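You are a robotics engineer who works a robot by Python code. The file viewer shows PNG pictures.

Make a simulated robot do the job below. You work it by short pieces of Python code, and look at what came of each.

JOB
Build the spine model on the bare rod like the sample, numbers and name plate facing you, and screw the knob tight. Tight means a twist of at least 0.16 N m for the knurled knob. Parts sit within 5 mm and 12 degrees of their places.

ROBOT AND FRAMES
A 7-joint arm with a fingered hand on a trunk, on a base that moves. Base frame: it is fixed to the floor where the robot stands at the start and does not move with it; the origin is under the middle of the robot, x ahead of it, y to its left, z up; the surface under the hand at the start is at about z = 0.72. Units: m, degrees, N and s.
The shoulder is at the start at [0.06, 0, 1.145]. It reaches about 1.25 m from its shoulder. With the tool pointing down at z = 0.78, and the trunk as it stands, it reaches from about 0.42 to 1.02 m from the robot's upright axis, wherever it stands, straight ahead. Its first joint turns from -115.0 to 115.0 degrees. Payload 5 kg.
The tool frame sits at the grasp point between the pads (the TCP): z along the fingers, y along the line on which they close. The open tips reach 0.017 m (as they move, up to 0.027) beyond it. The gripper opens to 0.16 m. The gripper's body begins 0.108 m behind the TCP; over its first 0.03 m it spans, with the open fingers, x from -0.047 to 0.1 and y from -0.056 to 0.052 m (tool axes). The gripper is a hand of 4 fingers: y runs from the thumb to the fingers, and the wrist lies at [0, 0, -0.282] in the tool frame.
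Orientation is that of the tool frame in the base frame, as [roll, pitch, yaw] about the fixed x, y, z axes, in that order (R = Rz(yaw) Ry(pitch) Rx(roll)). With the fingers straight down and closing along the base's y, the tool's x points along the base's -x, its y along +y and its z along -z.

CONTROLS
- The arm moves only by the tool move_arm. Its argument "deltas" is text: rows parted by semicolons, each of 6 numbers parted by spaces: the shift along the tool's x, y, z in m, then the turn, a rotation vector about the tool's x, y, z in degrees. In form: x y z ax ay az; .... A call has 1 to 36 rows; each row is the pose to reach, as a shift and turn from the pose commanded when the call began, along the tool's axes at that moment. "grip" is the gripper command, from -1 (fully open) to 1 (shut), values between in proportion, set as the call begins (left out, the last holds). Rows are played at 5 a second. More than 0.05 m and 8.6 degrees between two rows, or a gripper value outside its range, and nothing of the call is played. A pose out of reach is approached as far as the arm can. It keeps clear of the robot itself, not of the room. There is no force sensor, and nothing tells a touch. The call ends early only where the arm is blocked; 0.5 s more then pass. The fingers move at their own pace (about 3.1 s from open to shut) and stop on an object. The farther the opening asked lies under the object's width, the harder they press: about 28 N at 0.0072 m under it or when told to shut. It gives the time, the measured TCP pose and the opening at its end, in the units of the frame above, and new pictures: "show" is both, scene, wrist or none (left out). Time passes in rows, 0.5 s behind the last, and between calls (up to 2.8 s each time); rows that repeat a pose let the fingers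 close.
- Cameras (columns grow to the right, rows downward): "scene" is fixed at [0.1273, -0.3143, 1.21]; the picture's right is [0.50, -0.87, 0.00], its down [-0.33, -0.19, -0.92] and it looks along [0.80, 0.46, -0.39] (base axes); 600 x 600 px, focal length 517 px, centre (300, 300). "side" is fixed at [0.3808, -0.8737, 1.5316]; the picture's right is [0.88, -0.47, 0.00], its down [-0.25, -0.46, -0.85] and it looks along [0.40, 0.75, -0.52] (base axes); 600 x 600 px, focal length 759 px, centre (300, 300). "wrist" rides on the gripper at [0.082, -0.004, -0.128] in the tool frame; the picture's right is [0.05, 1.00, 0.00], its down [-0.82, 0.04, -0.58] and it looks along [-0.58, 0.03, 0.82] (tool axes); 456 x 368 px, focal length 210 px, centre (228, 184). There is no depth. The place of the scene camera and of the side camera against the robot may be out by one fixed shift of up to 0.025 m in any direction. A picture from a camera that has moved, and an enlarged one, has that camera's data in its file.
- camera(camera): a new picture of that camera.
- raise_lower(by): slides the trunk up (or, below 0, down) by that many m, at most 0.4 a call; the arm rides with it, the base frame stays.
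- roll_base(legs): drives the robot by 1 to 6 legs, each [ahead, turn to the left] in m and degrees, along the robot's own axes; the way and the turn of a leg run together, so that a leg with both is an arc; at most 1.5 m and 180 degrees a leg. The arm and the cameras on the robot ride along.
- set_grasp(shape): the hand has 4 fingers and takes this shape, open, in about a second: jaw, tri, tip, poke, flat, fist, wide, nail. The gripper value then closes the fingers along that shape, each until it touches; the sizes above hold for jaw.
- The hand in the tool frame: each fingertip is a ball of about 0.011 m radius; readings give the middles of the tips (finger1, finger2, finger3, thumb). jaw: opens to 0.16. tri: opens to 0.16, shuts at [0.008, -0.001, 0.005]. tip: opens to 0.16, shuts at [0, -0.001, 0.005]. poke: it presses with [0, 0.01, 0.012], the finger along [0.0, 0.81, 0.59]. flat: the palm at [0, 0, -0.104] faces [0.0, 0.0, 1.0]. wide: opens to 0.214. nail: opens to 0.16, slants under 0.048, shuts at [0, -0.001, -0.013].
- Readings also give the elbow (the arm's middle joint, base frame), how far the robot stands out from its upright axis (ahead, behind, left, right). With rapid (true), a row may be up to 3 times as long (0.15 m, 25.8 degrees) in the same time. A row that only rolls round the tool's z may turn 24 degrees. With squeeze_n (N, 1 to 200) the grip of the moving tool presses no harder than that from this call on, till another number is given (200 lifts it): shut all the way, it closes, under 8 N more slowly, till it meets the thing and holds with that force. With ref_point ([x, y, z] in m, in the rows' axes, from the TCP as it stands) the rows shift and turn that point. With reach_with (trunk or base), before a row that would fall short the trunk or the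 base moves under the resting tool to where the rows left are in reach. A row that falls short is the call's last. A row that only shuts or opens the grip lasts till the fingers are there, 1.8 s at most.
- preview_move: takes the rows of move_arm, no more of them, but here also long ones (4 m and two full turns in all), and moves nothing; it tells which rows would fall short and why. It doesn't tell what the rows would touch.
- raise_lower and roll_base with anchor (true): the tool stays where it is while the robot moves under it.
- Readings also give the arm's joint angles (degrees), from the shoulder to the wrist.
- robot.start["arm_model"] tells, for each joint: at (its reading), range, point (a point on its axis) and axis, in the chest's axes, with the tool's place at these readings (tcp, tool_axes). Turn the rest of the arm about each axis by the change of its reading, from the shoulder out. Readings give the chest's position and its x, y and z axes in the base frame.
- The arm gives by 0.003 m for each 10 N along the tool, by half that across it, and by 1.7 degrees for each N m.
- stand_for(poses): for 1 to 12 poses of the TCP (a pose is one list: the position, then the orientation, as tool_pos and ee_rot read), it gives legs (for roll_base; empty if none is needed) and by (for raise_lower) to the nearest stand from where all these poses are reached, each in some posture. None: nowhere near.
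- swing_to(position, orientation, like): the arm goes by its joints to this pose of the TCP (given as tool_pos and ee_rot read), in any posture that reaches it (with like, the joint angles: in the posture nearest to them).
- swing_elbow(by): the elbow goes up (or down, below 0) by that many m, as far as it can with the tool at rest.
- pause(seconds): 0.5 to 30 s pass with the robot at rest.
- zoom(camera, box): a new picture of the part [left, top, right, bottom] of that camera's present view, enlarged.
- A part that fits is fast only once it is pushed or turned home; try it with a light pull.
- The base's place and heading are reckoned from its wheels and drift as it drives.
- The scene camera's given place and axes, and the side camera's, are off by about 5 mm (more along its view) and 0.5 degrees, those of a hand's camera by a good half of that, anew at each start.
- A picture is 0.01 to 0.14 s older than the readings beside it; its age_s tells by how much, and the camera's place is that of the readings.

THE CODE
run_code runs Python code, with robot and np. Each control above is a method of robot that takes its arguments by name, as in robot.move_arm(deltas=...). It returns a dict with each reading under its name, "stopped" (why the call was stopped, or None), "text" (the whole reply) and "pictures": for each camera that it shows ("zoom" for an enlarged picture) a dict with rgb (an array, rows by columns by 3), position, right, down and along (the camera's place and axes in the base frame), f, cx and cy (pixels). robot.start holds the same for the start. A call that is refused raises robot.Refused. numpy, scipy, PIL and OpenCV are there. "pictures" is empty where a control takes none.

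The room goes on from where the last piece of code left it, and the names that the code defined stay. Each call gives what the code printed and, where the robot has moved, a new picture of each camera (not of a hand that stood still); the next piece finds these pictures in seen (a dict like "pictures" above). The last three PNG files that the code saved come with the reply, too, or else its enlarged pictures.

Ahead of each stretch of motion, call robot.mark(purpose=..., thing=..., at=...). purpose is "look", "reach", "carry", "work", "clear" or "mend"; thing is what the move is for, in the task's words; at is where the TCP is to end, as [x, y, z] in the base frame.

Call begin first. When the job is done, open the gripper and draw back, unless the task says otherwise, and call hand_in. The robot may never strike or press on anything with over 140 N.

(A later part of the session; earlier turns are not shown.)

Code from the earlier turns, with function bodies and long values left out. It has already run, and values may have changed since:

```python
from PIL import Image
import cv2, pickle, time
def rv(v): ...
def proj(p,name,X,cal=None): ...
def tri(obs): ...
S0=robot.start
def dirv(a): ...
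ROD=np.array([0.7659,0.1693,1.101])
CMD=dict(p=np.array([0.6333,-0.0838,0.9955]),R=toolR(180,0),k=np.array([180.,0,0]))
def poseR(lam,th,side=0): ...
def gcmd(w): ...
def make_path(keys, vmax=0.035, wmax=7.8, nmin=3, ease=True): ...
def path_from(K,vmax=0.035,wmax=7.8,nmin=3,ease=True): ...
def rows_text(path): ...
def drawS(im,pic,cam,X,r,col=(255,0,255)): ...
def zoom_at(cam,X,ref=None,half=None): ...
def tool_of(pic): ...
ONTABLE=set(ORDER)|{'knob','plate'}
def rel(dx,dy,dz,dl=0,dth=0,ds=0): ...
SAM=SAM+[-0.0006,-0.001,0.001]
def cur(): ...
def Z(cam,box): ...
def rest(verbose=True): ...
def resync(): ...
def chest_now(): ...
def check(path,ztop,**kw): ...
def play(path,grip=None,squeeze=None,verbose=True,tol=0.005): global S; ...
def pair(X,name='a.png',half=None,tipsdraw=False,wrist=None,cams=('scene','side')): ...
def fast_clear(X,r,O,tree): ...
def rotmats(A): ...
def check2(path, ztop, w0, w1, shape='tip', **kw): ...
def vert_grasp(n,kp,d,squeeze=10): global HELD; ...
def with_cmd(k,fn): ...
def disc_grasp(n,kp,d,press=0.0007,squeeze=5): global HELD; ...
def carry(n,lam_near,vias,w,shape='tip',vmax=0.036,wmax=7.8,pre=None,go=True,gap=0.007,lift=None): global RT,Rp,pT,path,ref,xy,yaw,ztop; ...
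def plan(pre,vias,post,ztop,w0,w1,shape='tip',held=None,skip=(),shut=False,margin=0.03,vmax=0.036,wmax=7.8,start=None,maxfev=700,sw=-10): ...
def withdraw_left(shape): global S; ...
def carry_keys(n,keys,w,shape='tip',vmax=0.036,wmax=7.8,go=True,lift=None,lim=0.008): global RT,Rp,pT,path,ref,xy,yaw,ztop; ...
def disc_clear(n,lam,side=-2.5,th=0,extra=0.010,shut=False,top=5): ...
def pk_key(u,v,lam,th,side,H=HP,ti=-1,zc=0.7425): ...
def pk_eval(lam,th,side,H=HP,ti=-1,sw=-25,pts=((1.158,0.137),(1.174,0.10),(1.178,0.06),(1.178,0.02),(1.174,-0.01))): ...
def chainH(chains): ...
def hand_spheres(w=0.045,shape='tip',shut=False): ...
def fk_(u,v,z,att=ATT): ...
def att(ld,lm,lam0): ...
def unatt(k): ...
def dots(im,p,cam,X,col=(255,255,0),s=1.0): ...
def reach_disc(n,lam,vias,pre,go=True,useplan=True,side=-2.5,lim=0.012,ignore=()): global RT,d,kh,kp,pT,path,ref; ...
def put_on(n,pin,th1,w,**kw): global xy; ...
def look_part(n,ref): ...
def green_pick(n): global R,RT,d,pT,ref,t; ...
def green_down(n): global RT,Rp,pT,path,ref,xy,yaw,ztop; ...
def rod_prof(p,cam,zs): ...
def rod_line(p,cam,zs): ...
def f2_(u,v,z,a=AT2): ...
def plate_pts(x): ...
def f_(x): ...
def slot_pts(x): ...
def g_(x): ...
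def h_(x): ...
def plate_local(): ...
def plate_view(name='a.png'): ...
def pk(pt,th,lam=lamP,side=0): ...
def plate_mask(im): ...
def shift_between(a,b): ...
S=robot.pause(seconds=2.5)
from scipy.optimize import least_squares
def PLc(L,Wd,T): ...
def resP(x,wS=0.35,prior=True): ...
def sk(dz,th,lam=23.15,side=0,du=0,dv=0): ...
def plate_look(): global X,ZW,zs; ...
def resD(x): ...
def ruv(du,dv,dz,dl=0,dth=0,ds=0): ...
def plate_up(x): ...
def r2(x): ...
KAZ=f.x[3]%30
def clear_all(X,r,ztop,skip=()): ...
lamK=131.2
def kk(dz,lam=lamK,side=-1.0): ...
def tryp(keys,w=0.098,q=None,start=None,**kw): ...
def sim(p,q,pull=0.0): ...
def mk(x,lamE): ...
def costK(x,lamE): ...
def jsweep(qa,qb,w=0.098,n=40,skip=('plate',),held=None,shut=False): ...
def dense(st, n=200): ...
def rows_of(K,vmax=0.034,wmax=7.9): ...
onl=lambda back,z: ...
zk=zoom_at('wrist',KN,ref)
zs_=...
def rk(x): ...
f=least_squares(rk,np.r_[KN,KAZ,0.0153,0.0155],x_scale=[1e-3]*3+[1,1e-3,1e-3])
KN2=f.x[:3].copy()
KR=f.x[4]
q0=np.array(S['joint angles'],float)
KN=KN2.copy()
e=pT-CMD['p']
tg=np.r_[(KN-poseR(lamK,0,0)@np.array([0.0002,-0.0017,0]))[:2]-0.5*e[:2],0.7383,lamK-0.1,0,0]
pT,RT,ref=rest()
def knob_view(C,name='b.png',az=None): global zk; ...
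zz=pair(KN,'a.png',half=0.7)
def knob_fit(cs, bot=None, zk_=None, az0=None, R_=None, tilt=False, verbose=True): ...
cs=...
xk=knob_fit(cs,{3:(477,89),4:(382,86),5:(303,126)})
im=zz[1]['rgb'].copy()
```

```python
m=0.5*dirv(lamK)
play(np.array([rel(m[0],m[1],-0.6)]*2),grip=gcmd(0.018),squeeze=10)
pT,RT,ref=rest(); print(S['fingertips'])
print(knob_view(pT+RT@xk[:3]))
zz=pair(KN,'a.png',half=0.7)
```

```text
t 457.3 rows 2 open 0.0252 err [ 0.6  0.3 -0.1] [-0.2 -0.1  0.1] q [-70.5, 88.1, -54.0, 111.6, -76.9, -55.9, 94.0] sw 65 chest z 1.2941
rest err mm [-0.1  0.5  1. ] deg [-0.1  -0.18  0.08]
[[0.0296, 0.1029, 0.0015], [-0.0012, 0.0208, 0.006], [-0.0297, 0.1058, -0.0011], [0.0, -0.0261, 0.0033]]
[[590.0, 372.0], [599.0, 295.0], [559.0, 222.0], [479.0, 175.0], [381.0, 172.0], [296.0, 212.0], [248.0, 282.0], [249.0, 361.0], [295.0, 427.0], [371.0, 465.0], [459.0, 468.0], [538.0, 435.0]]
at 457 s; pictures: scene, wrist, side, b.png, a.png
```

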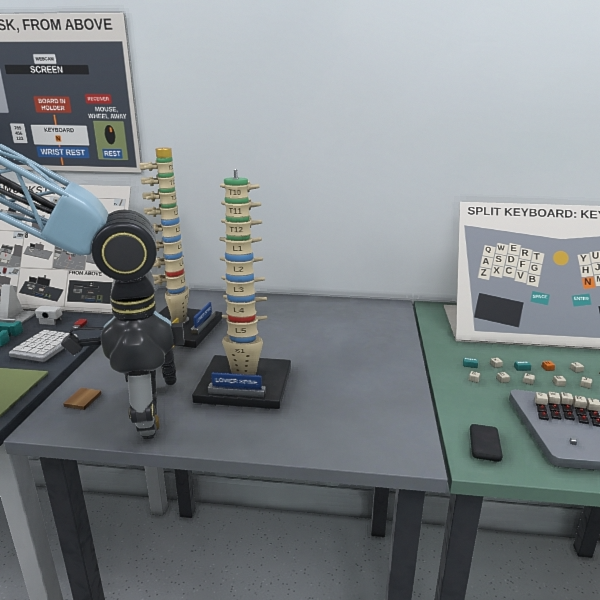

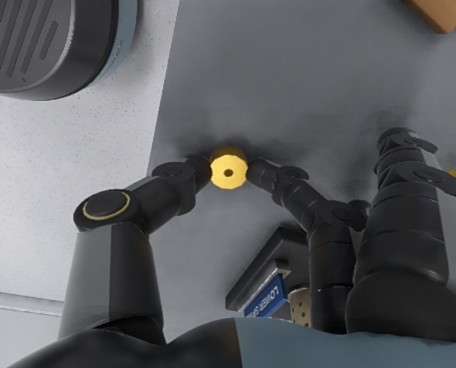

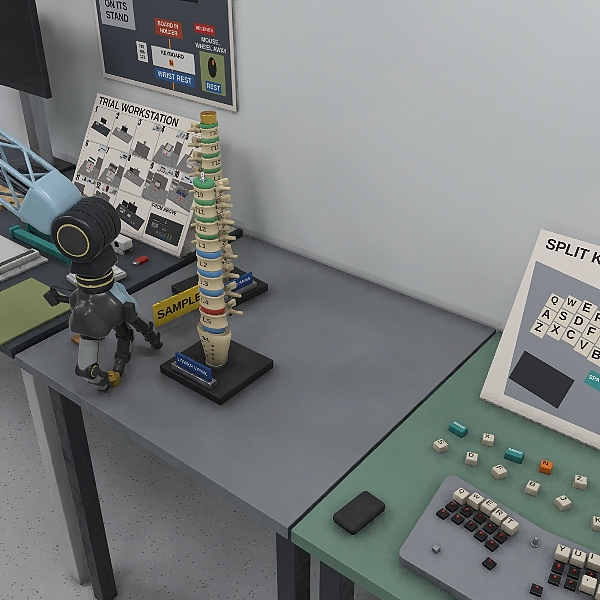

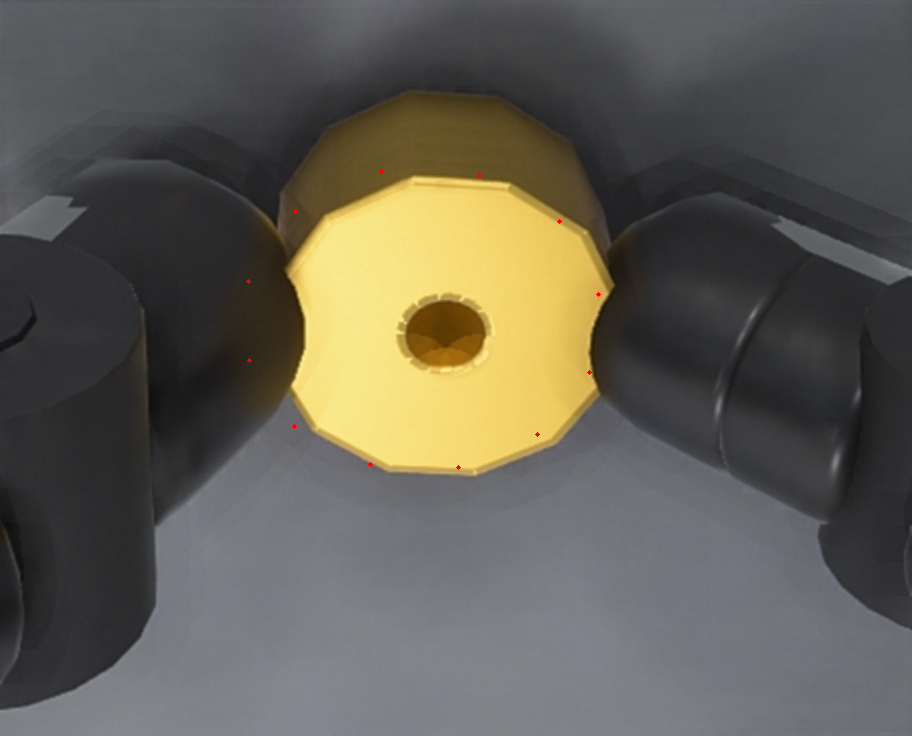

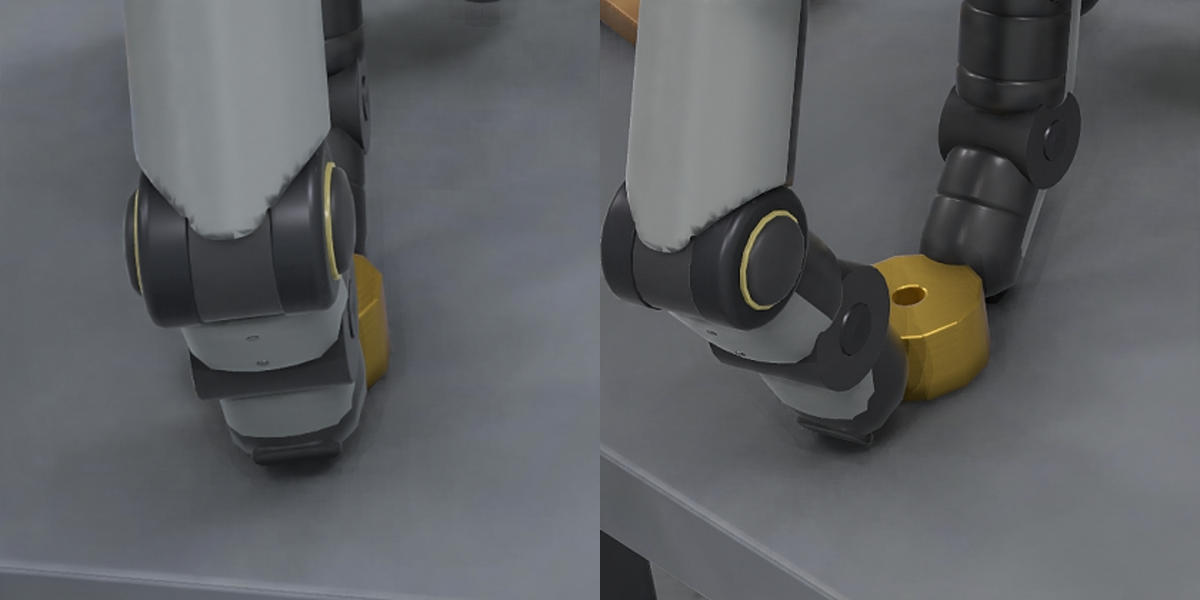

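```python
cs={2:(586,231),3:(512,182),4:(414,177),5:(326,215),8:(313,430),9:(388,470),10:(476,475),11:(554,444)}
xk=knob_fit(cs,{3:(499,95),4:(410,90),5:(330,127)},tilt=True)
KT=xk[:3].copy(); KB=KT+rv(np.r_[xk[4:6],0])@np.array([0,0,0.0156]); print(KB)
def kr(h,lam,c=None): 
    c=ROD if c is None else c
    return np.r_[np.r_[c[:2],ROD[2]+h]-poseR(lam,0,0)@KB,lam,0,0]
lamR=395
q0=np.array(S['joint angles'],float); ch,hd=chest_now()
heldK=np.array([KT+[0.015*np.cos(a),0.015*np.sin(a),z] for a in np.arange(0,6.28,0.8) for z in (0,0.0156)])
keys=[rel(0,0,30),[0.585,0.22,0.98,lamK+100,0,0],[0.645,0.20,1.15,lamK+200,0,0],kr(0.028,lamR-8)-np.r_[0.012*dirv(-15),0,0,0],kr(0.008,lamR)]
pF=make_path(keys,vmax=0.036,wmax=18); b,qs,P=check(pF,1.0885,w=0.03,shape='tip',shut=True,held=heldK,skip=('knob',)); print(pF.round(3)); print(qs[::4].round(0))
print(robot.preview_move(deltas=rows_text(pF[:12]))['text'])
```

```text
top centre in tool mm [ 0.52 -0.14  3.39] az 107.2 tilt [ 1.2 -0.1] rms 0.81
[ 0.0005 -0.0005  0.019 ]
rows 20 tight: [('part:table', 6, 0), ('hand:table', 8, 0), ('part:rod', 11, 19), ('part:stack', 16, 19), ('hand:rod', 17, 19), ('hand:stack', 21, 19), ('hand:stand', 39, 0)]
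  q end [ -53.   50.  -59.   96. -132.  -63. -147.] sw 42 limit margin [34. 67. 67. 25. 32. 47. 25.] min|j6| 56.0 max step [ 5.  4.  4.  5.  5.  2. 17.]
[[  0.587   0.225   0.752 131.1     0.      0.   ]
 [  0.587   0.225   0.779 131.675   0.      0.   ]
 [  0.587   0.224   0.814 139.288   0.      0.   ]
 [  0.586   0.224   0.849 153.696   0.      0.   ]
 [  0.586   0.223   0.881 171.046   0.      0.   ]
 [  0.586   0.222   0.909 188.408   0.      0.   ]
 [  0.585   0.222   0.937 205.77    0.      0.   ]
 [  0.585   0.221   0.965 223.132   0.      0.   ]
 [  0.586   0.219   0.998 240.349   0.      0.   ]
 [  0.59    0.217   1.033 255.946   0.      0.   ]
 [  0.597   0.215   1.067 270.943   0.      0.   ]
 [  0.607   0.212   1.1   286.68    0.      0.   ]
 [  0.62    0.208   1.129 303.947   0.      0.   ]
 [  0.636   0.203   1.147 321.309   0.      0.   ]
 [  0.654   0.197   1.15  338.671   0.      0.   ]
 [  0.686   0.189   1.15  355.595   0.      0.   ]
 [  0.72    0.18    1.149 370.638   0.      0.   ]
 [  0.748   0.173   1.149 384.33    0.      0.   ]
 [  0.761   0.169   1.138 392.345   0.      0.   ]
 [  0.764   0.168   1.129 395.      0.      0.   ]]
[[ -70.   88.  -54.  112.  -77.  -56.   94.]
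 [ -74.   81.  -62.  118.  -85.  -61.   73.]
 [ -77.   72.  -72.  122.  -96.  -66.    7.]
 [ -78.   60.  -80.  118. -114.  -68.  -50.]
 [ -66.   50.  -71.  107. -127.  -65. -111.]
 [ -53.   50.  -59.   96. -132.  -63. -147.]]
every row is in reach
fingertips at the last pose, as now bent (base frame): [[0.52, 0.153, 1.099], [0.59, 0.205, 1.094], [0.5, 0.209, 1.101], [0.635, 0.219, 1.097]]
at 457 s; pictures: scene, wrist, side
```

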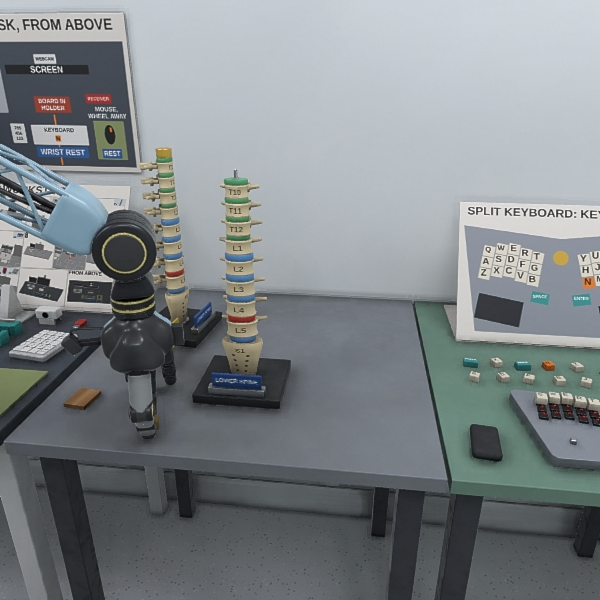

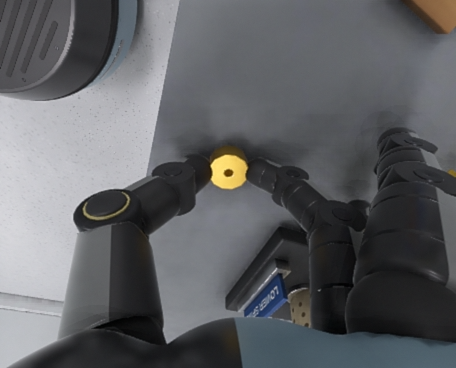

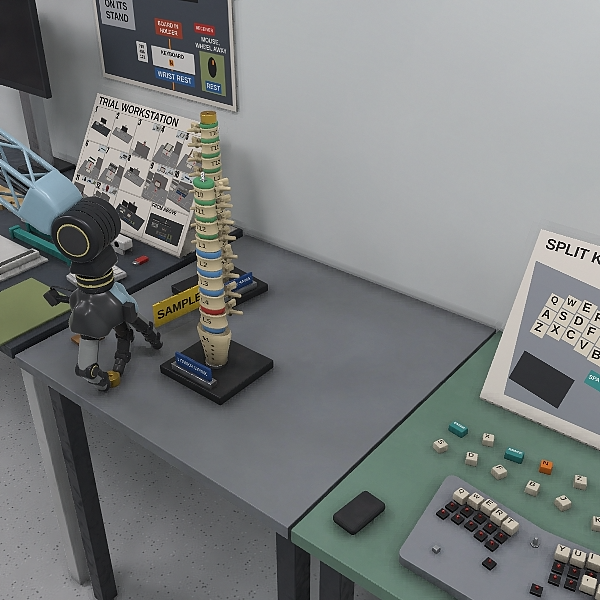

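```python
_rows_text0=rows_text
def rows_text(path):
    path=np.array(path)
    if np.abs(path[:,4:6]).max()<1e-9 and np.abs(CMD['k'][1:]).max()<1e-9:
        return '; '.join(' '.join('%.5f'%x for x in CMD['R'].T@(k[:3]-CMD['p']))+' 0 0 %.3f'%(-(k[3]-CMD['k'][0])) for k in path)
    return _rows_text0(path)
a=np.array([[float(x) for x in r.split()] for r in rows_text(pF[:8]).split(';')]); b_=np.array([[float(x) for x in r.split()] for r in _rows_text0(pF[:8]).split(';')]); assert np.abs(a-b_).max()<2e-3
robot.mark(purpose='carry',thing='knurled knob',at=kr(0.0,lamR)[:3].round(4).tolist())
try:
    play(pF); FASTROLL=True
except robot.Refused as e:
    print('refused',e); FASTROLL=False
    pF=make_path(keys,vmax=0.04,wmax=8.3); print(len(pF)); play(pF)
ONTABLE.discard('knob')
pT,RT,ref=rest(); print(S['fingertips'],S['text'])
print(knob_view(pT+RT@KT,az=CMD['k'][0]-xk[3]))
zz=pair(ROD+[0,0,0.004],'a.png',half=0.5)
```

```text
refused row 4 steps farther than a row can; nothing moved
36
t 465.1 rows 36 open 0.0253 err [-0.1  1.2  0.3] [ 0.1 -0.2 -0.4] q [-51.9, 49.5, -57.7, 96.2, -132.9, -61.7, -145.7] sw 41 chest z 1.297
rest err mm [-0.2  1.4  0.6] deg [ 0.28 -0.06 -0.38]
[[0.0302, 0.0948, 0.0039], [-0.0001, 0.0204, 0.0063], [-0.0301, 0.0954, 0.0052], [0.0, -0.0261, 0.0033]] time: 465.1
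tool_pos: [0.7675, 0.1692, 1.1293]
ee_rot: [-180.0, -0.2, 34.8]
opening: 0.0253
shape: tip
fingertips: [[0.0302, 0.0948, 0.0039], [-0.0001, 0.0204, 0.0063], [-0.0301, 0.0954, 0.0052], [0.0, -0.0261, 0.0033]]
joint angles: [-51.9, 49.5, -57.7, 96.2, -132.9, -61.7, -145.7]
elbow: [0.3642, 0.2855, 1.605]
joints allow a turn about the tool's z of: [330.0, -40.0]
trunk travel left (down, up): [-0.652, 0.338]
robot x, y, heading: [0.0288, -0.0013, -0.0]
stands out: [0.831, 0.31, 0.38, 0.35]
chest position: [0.0307, -0.0004, 1.297]
chest axes: [[1.0, -0.0021, -0.0001], [0.0021, 1.0, -0.0002], [0.0001, 0.0002, 1.0]]
[[611.0, 383.0], [624.0, 306.0], [588.0, 232.0], [510.0, 183.0], [412.0, 176.0], [325.0, 214.0], [274.0, 283.0], [271.0, 362.0], [314.0, 429.0], [388.0, 470.0], [476.0, 475.0], [557.0, 444.0]]
at 465 s; pictures: scene, wrist, side, b.png, a.png
```

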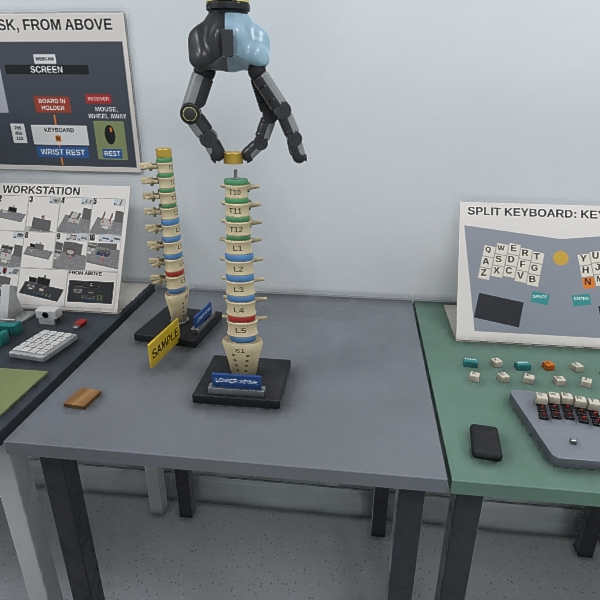

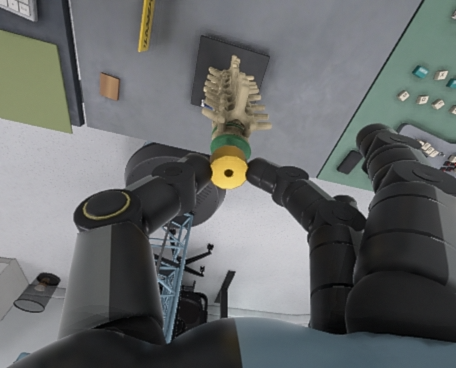

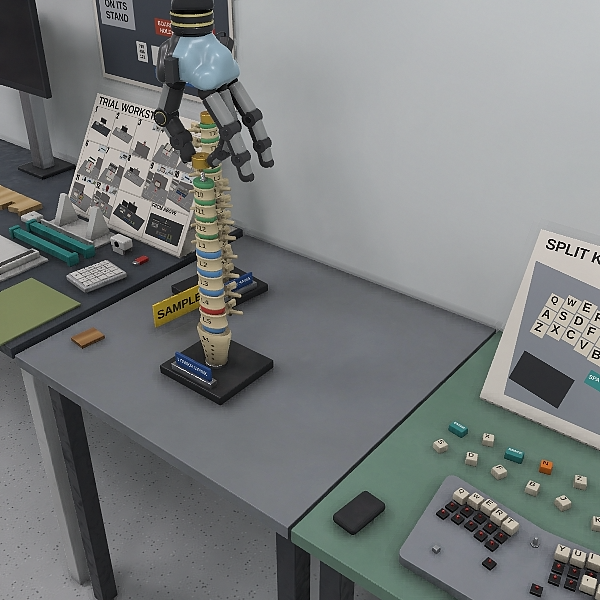

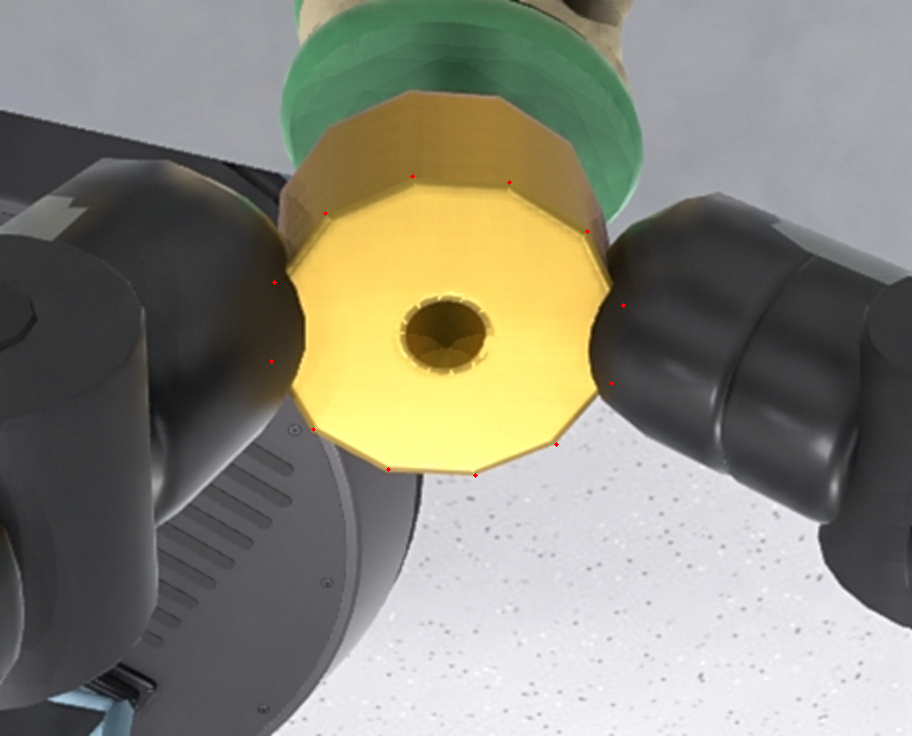

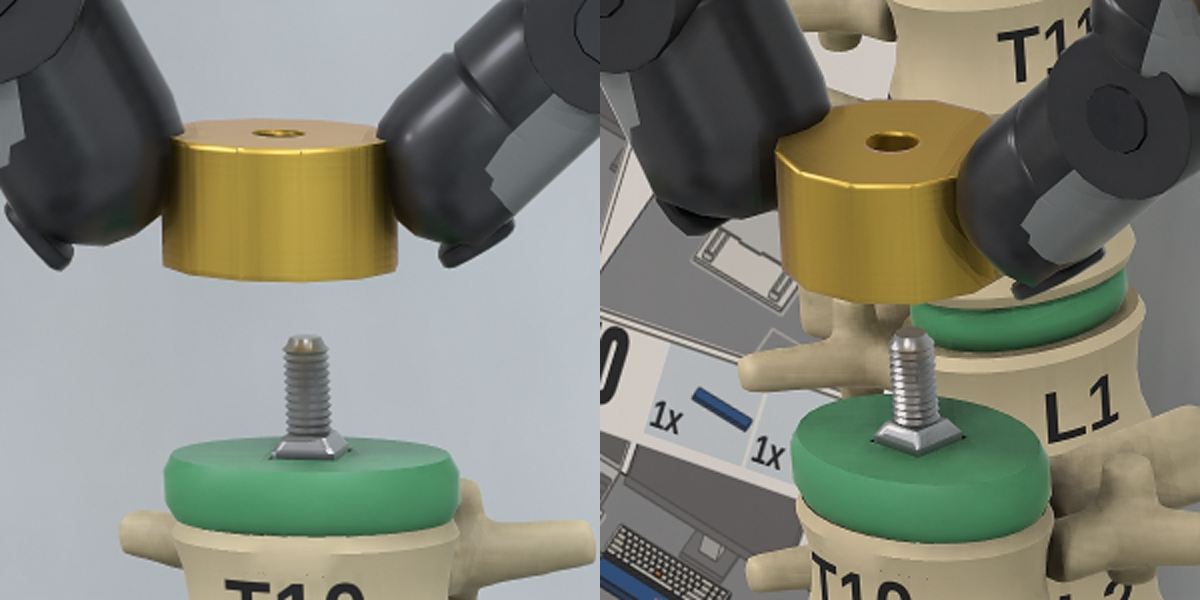

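```python
Xs,e1=tri([(zz[0],'scene',(305,338)),(zz[1],'side',(311,332))]); Xh,e2=tri([(zz[0],'scene',(279,133)),(zz[1],'side',(292,141))])
print(Xs,ROD,np.round(e1,5),Xh,np.round(e2,5)); print('hole top - stud tip',((Xh-Xs)*1000).round(2)); print('by hand reading',((pT+RT@KT-ROD)*1000).round(2),((pT+RT@KB-ROD)*1000).round(2))
ims=[]
for z_,c in zip(zz,('scene','side')):
    i1=cv2.resize(z_['rgb'],None,fx=1.6,fy=1.6,interpolation=cv2.INTER_CUBIC); az=CMD['k'][0]-xk[3]
    for o in (np.zeros(3),RT@(KB-KT)): dots(i1,z_,c,np.array([Xh+o+KR*dirv(az+30*i) for i in range(12)]+[Xh+o]),s=1.6,col=(255,0,0))
    dots(i1,z_,c,np.array([Xs+[0,0,h] for h in (0,-0.006,-0.012,0.008,0.016)]),s=1.6,col=(0,0,255)); ims.append(i1)
Image.fromarray(np.hstack(ims)).save('a.png')
```

```text
[0.7646 0.1689 1.1016] [0.7646 0.1689 1.1016] [0.0001 0.0001] [0.765  0.1718 1.1264] [0. 0.]
hole top - stud tip [ 0.38  2.91 24.77]
by hand reading [ 0.01  1.15 24.18] [-0.17  1.47  8.58]
at 465 s; pictures: a.png
```

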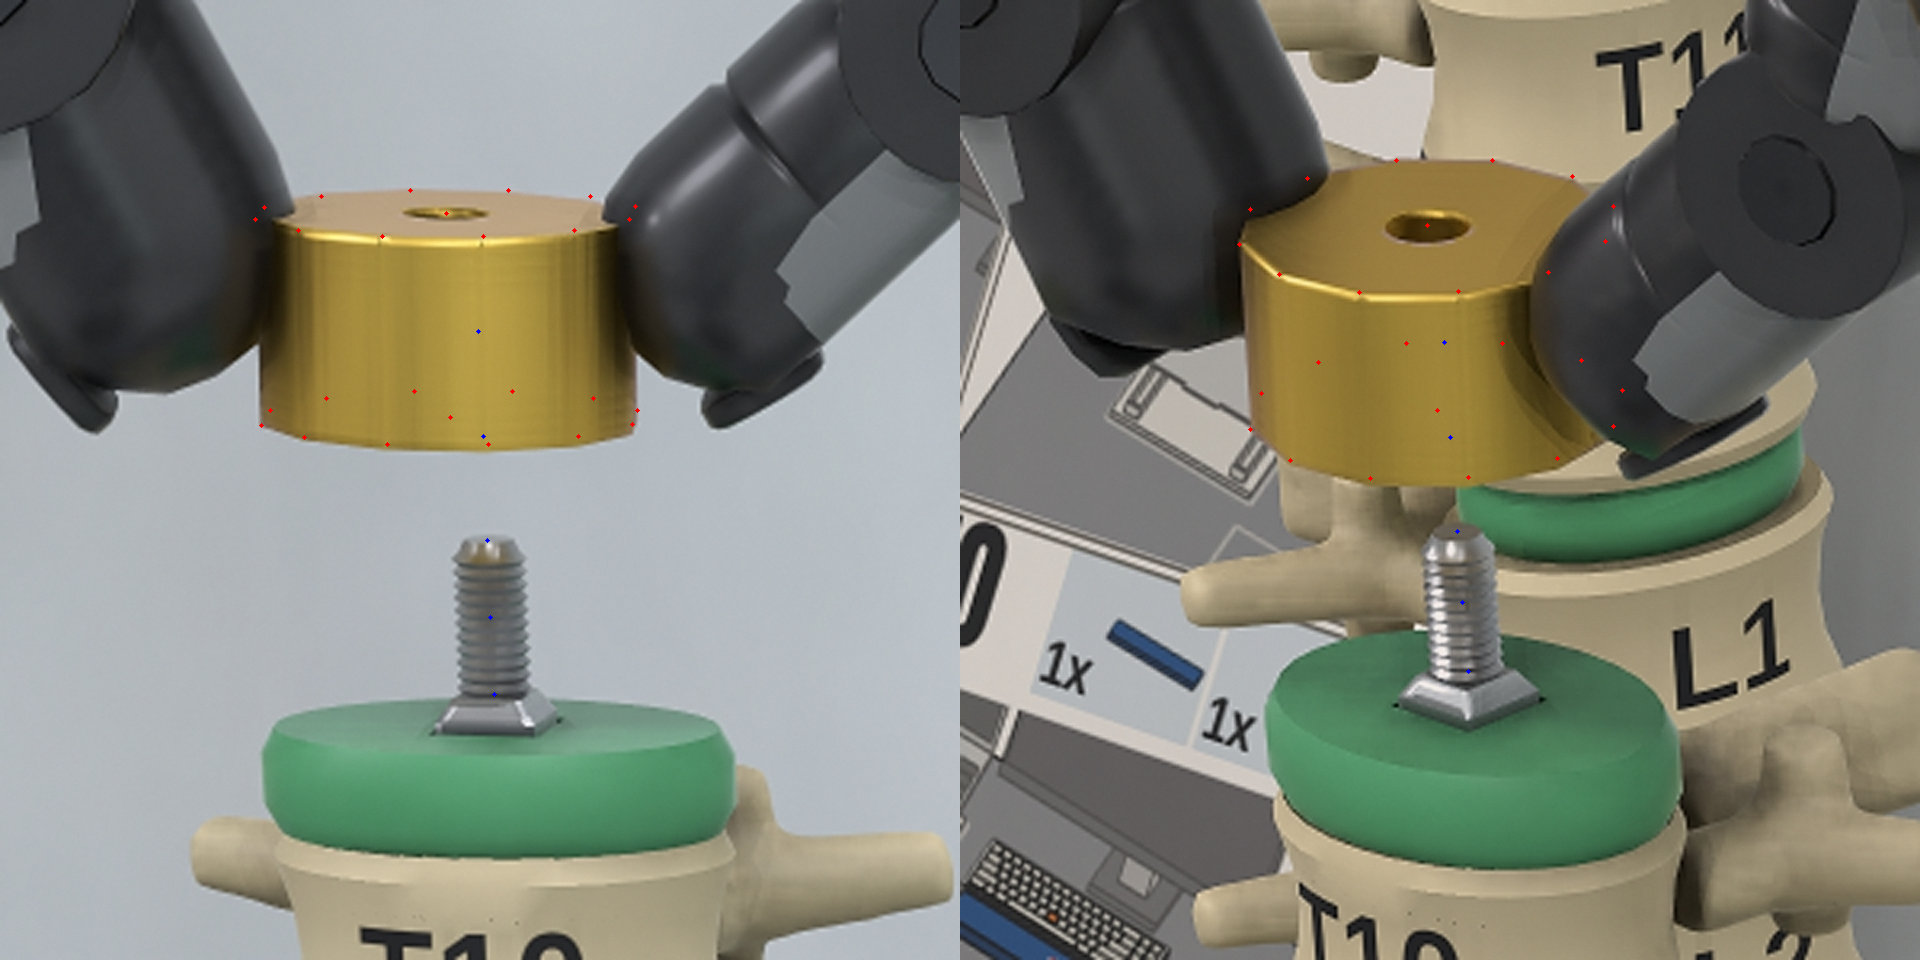

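```python
play(make_path([rel(-0.3,-2.6,-7.0)],nmin=3))
pT,RT,ref=rest()
zz=pair(ROD+[0,0,0.004],'a.png',half=0.5)
DK=Xh-(Xh*0+ROD+np.array([0.01,1.15,24.18])/1000)
Xp=pT+RT@KT+DK; print('predicted hole top',((Xp-ROD)*1000).round(2),[proj(z_,c,Xp)[0].round(0) for z_,c in zip(zz,('scene','side'))])
```

```text
t 466.2 rows 3 open 0.0246 err [0.5 0.3 0.6] [0.2 0.  0. ] q [-51.9, 50.4, -58.0, 96.5, -131.7, -61.5, -147.1] sw 41 chest z 1.2976
rest err mm [-0.2  1.8 -0.1] deg [ 0.35 -0.04  0.05]
predicted hole top [ 0.11  0.68 17.12] [array([295., 198.]), array([301., 204.])]
at 466 s; pictures: scene, wrist, side, a.png
```

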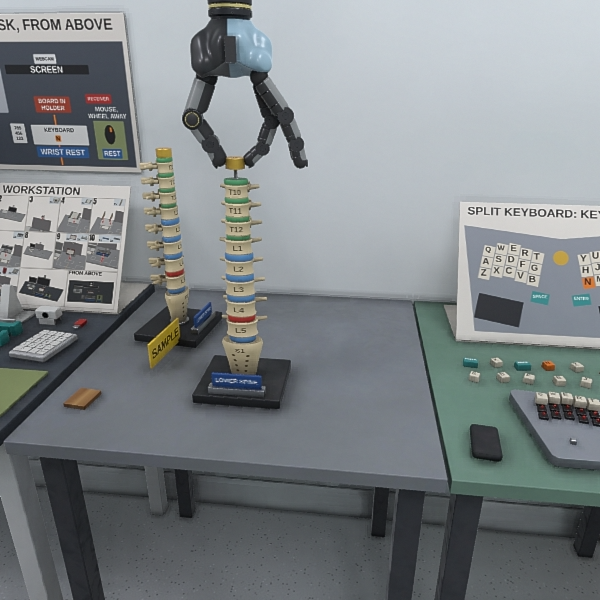

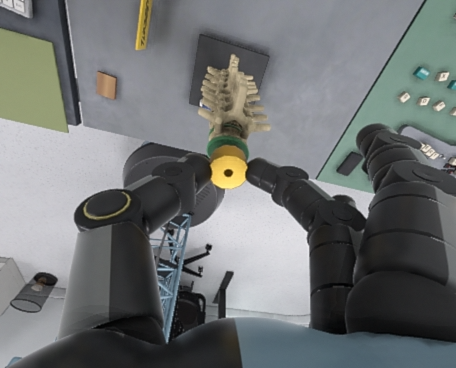

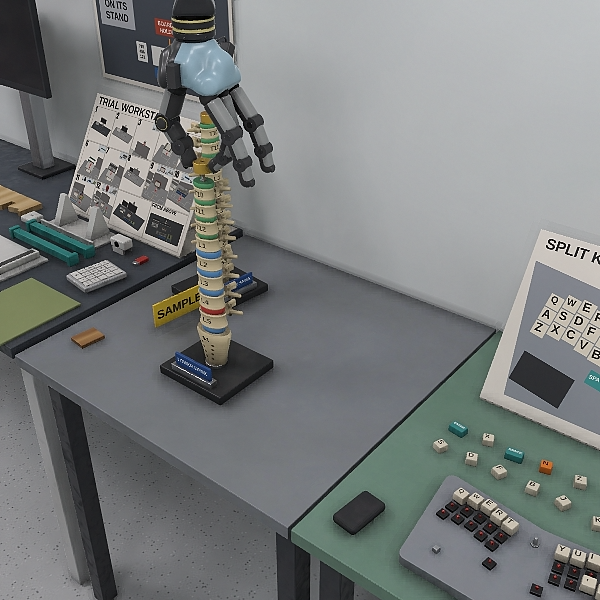

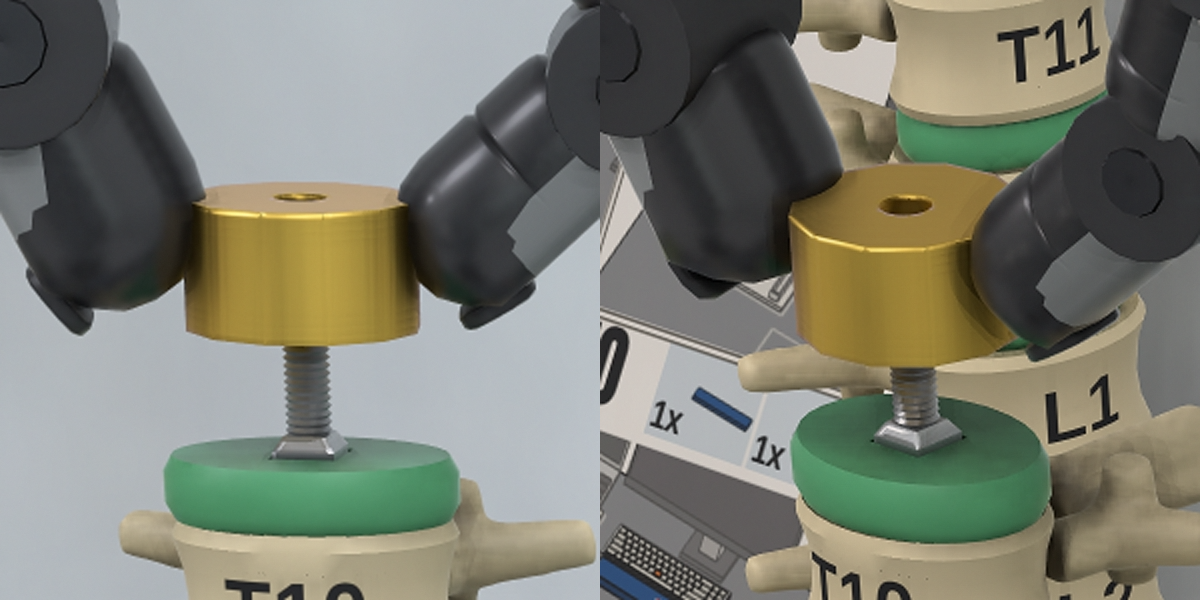

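```python
Xh,e2=tri([(zz[0],'scene',(301,197)),(zz[1],'side',(306,205))]); print(((Xh-ROD)*1000).round(2),np.round(e2,5)); print('bottom',((Xh+RT@(KB-KT)*16/15.6-ROD)*1000).round(2))
print('TCP xy for centred knob (reading frame):',(pT-(Xh-ROD))[:2],'cmd',CMD['p'])
```

```text
[ 0.58  0.04 17.15] [0. 0.]
bottom [0.38 0.39 1.15]
TCP xy for centred knob (reading frame): [0.7634 0.1674] cmd [0.7642 0.1657 1.1216]
at 466 s; pictures: none, as the robot has not moved
```

```python
play(np.array([rel(-0.4,-0.3,-1.5),rel(-0.4,-0.3,-3.2),rel(-0.4,-0.3,-5.0)]))
pT,RT,ref=rest(); print(S['fingertips'])
zz=pair(ROD+[0,0,0.004],'a.png',half=0.5)
knob_view(pT+RT@KT,az=CMD['k'][0]-xk[3]);
```

```text
t 467.0 rows 3 open 0.0246 err [-0.6  0.6  0.7] [0.2 0.  0. ] q [-51.8, 50.6, -57.7, 96.6, -131.5, -61.1, -147.3] sw 41 chest z 1.2976
rest err mm [ 0.2  2.  -0. ] deg [ 0.27 -0.    0.13]
[[0.0302, 0.0948, 0.0039], [-0.0001, 0.0204, 0.0063], [-0.0304, 0.0935, 0.0051], [0.0004, -0.0258, 0.004]]
at 467 s; pictures: scene, wrist, side, a.png, b.png
```

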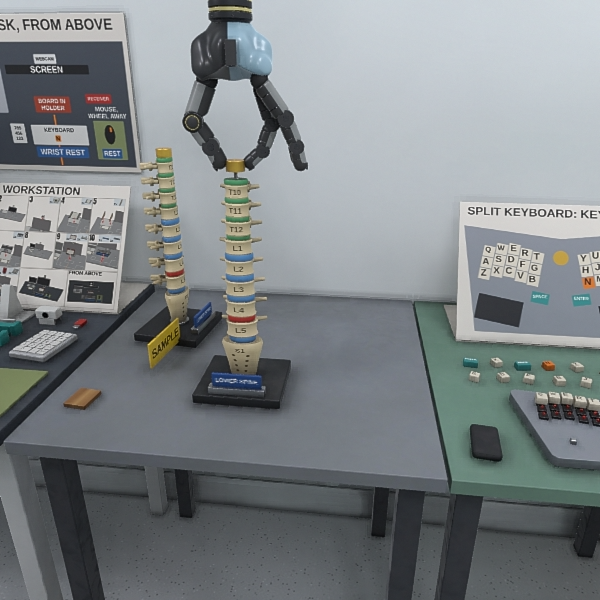

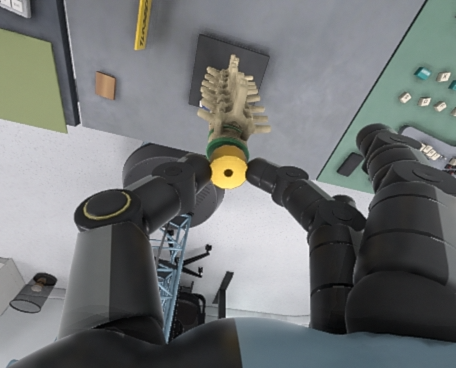

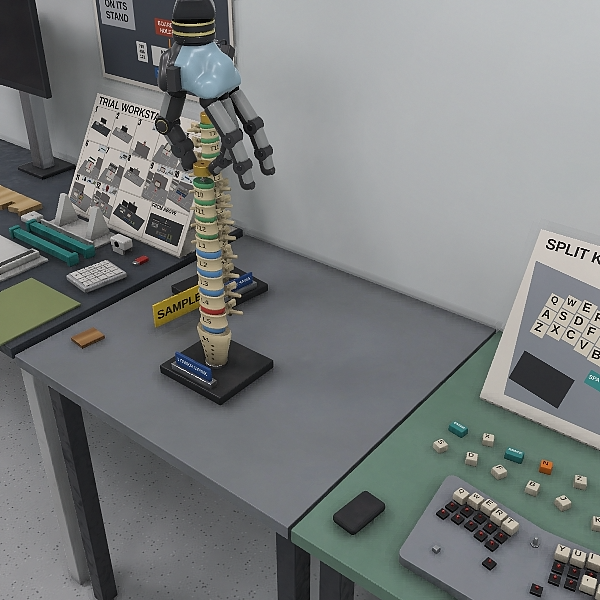

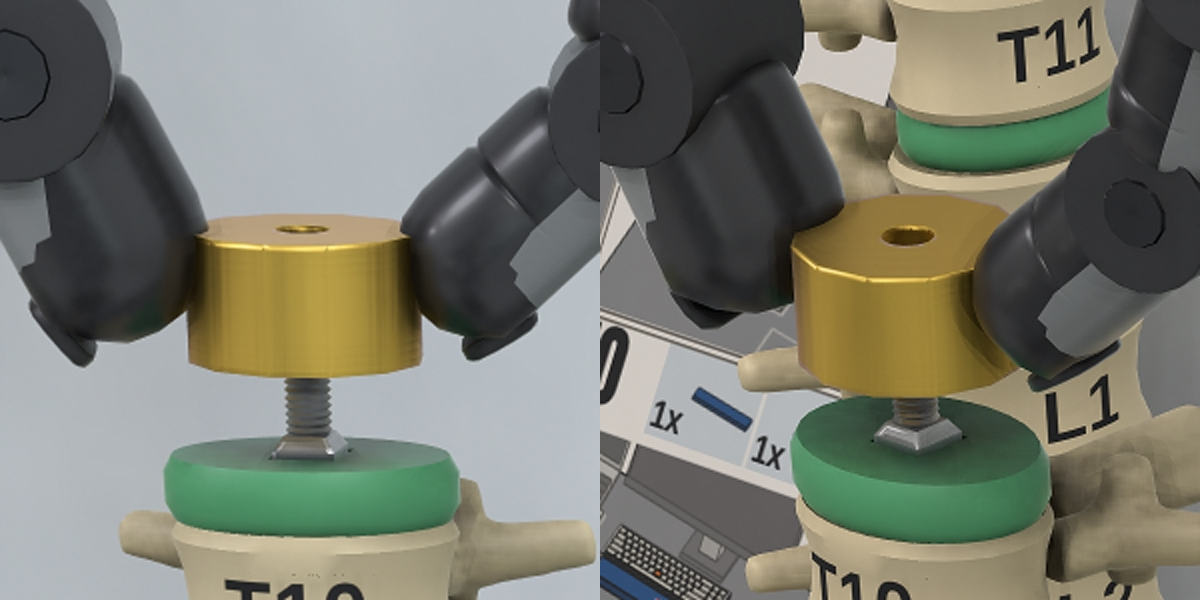

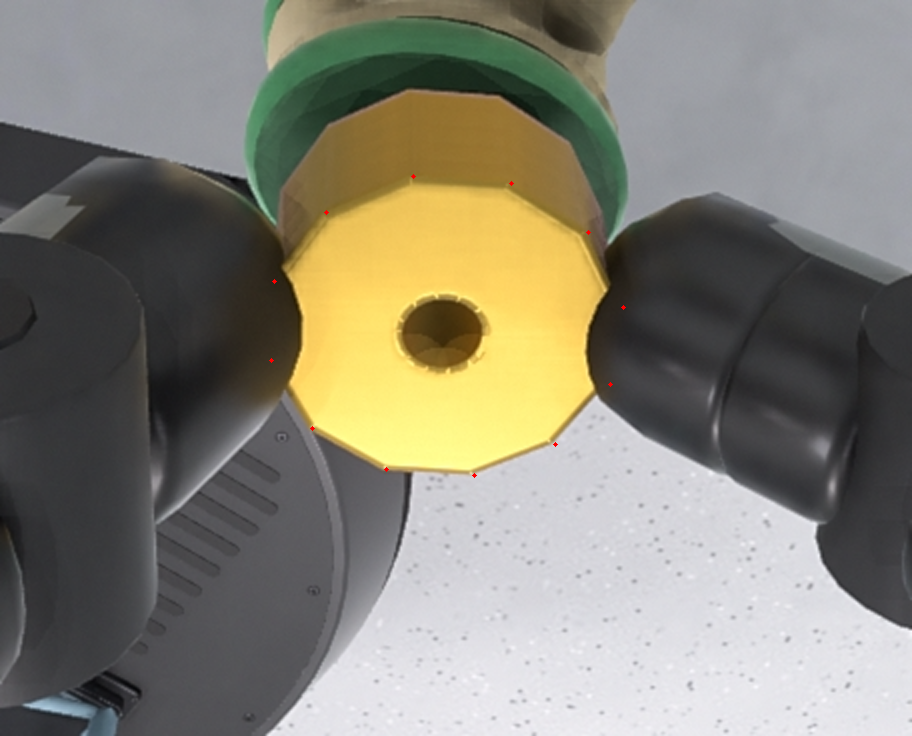

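```python
robot.mark(purpose='work',thing='knurled knob',at=rel(0,0,-2)[:3].round(4).tolist())
play(np.array([rel(0,0,-1.0),rel(0,0,-2.0)]))
pT,RT,ref=rest(); print(S['fingertips'])
zz=pair(ROD+[0,0,0.004],'a.png',half=0.5)
knob_view(pT+RT@KT,az=CMD['k'][0]-xk[3]);
```

```text
t 467.9 rows 2 open 0.0246 err [-0.3 -0.5 -0.1] [0.2 0.  0. ] q [-51.7, 50.7, -57.6, 96.7, -131.4, -60.9, -147.4] sw 41 chest z 1.2976
rest err mm [0.2 0.2 1.3] deg [0.26 0.02 0.09]
[[0.0302, 0.0948, 0.0039], [-0.0001, 0.0204, 0.0063], [-0.0304, 0.0935, 0.0051], [0.0004, -0.0258, 0.004]]
at 468 s; pictures: scene, wrist, side, a.png, b.png
```

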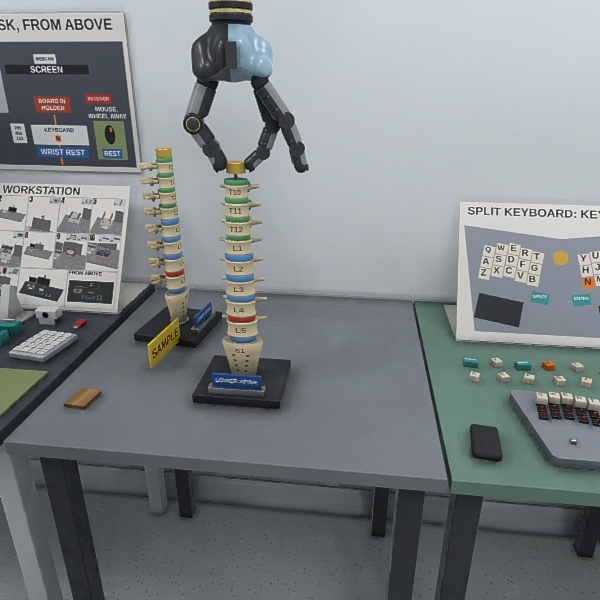

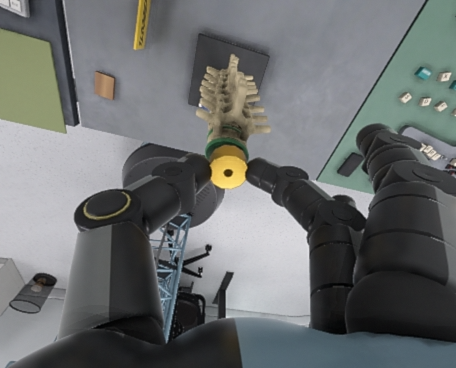

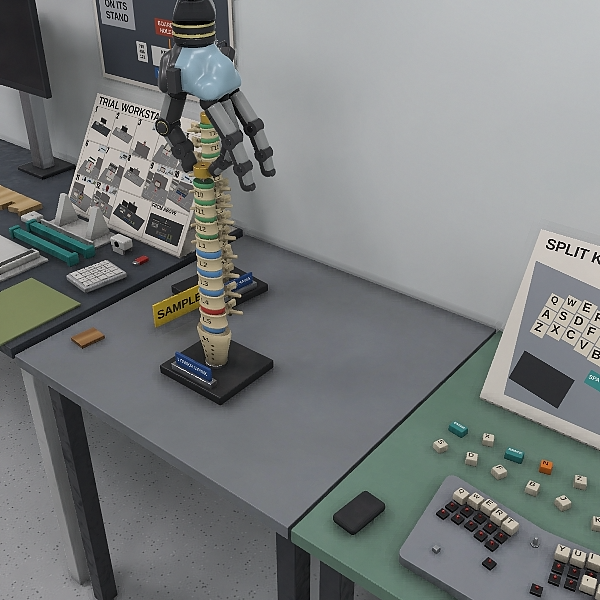

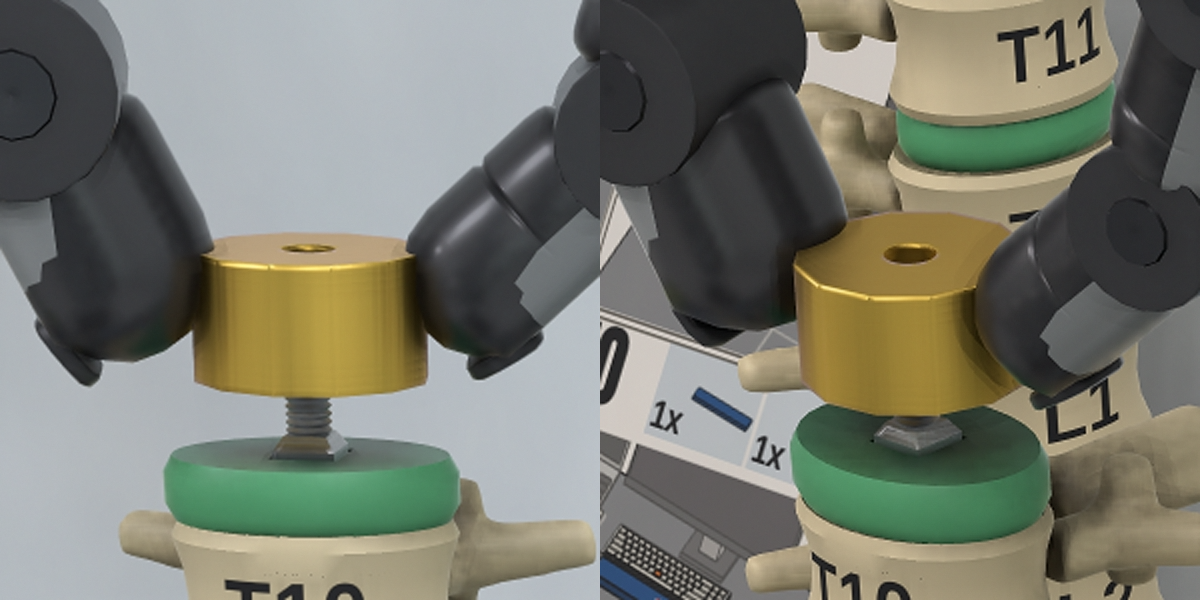

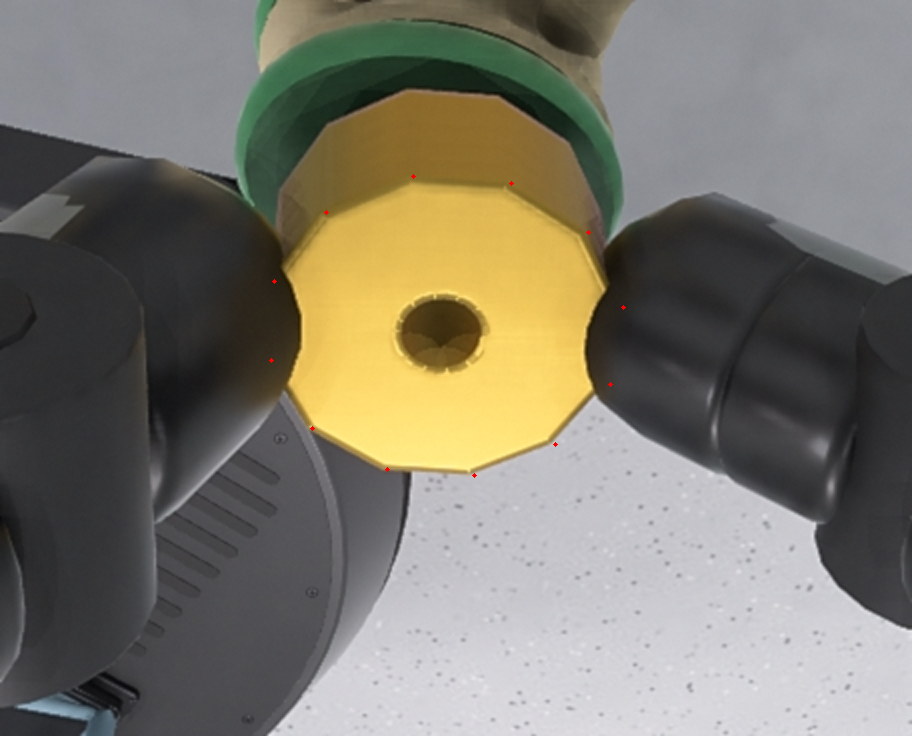

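```python
def knob_top(px0,px1):
    X_,e=tri([(zz[0],'scene',px0),(zz[1],'side',px1)]); print('knob top rel stud tip mm',((X_-ROD)*1000).round(2),'z',X_[2].round(4),np.round(e,5)); return X_
knob_top((308,248),(311,253))
play(np.array([rel(-0.1,0.7,-1.5),rel(-0.1,0.7,-3.0)]))
pT,RT,ref=rest(); print(S['fingertips'])
zz=pair(ROD+[0,0,0.004],'a.png',half=0.5)
knob_view(pT+RT@KT,az=CMD['k'][0]-xk[3]);
```

```text
knob top rel stud tip mm [ 0.48 -0.79 10.99] z 1.1126 [0. 0.]
t 468.4 rows 2 open 0.0245 err [ 0.9 -0.7  0.9] [0.2 0.  0. ] q [-51.6, 50.8, -57.5, 96.8, -131.3, -60.8, -147.5] sw 41 chest z 1.2976
rest err mm [-0.8 -0.5  1.7] deg [0.28 0.01 0.05]
[[0.0302, 0.0948, 0.0039], [-0.0001, 0.0204, 0.0063], [-0.0304, 0.0935, 0.0051], [0.0004, -0.0258, 0.004]]
at 468 s; pictures: scene, wrist, side, a.png, b.png
```

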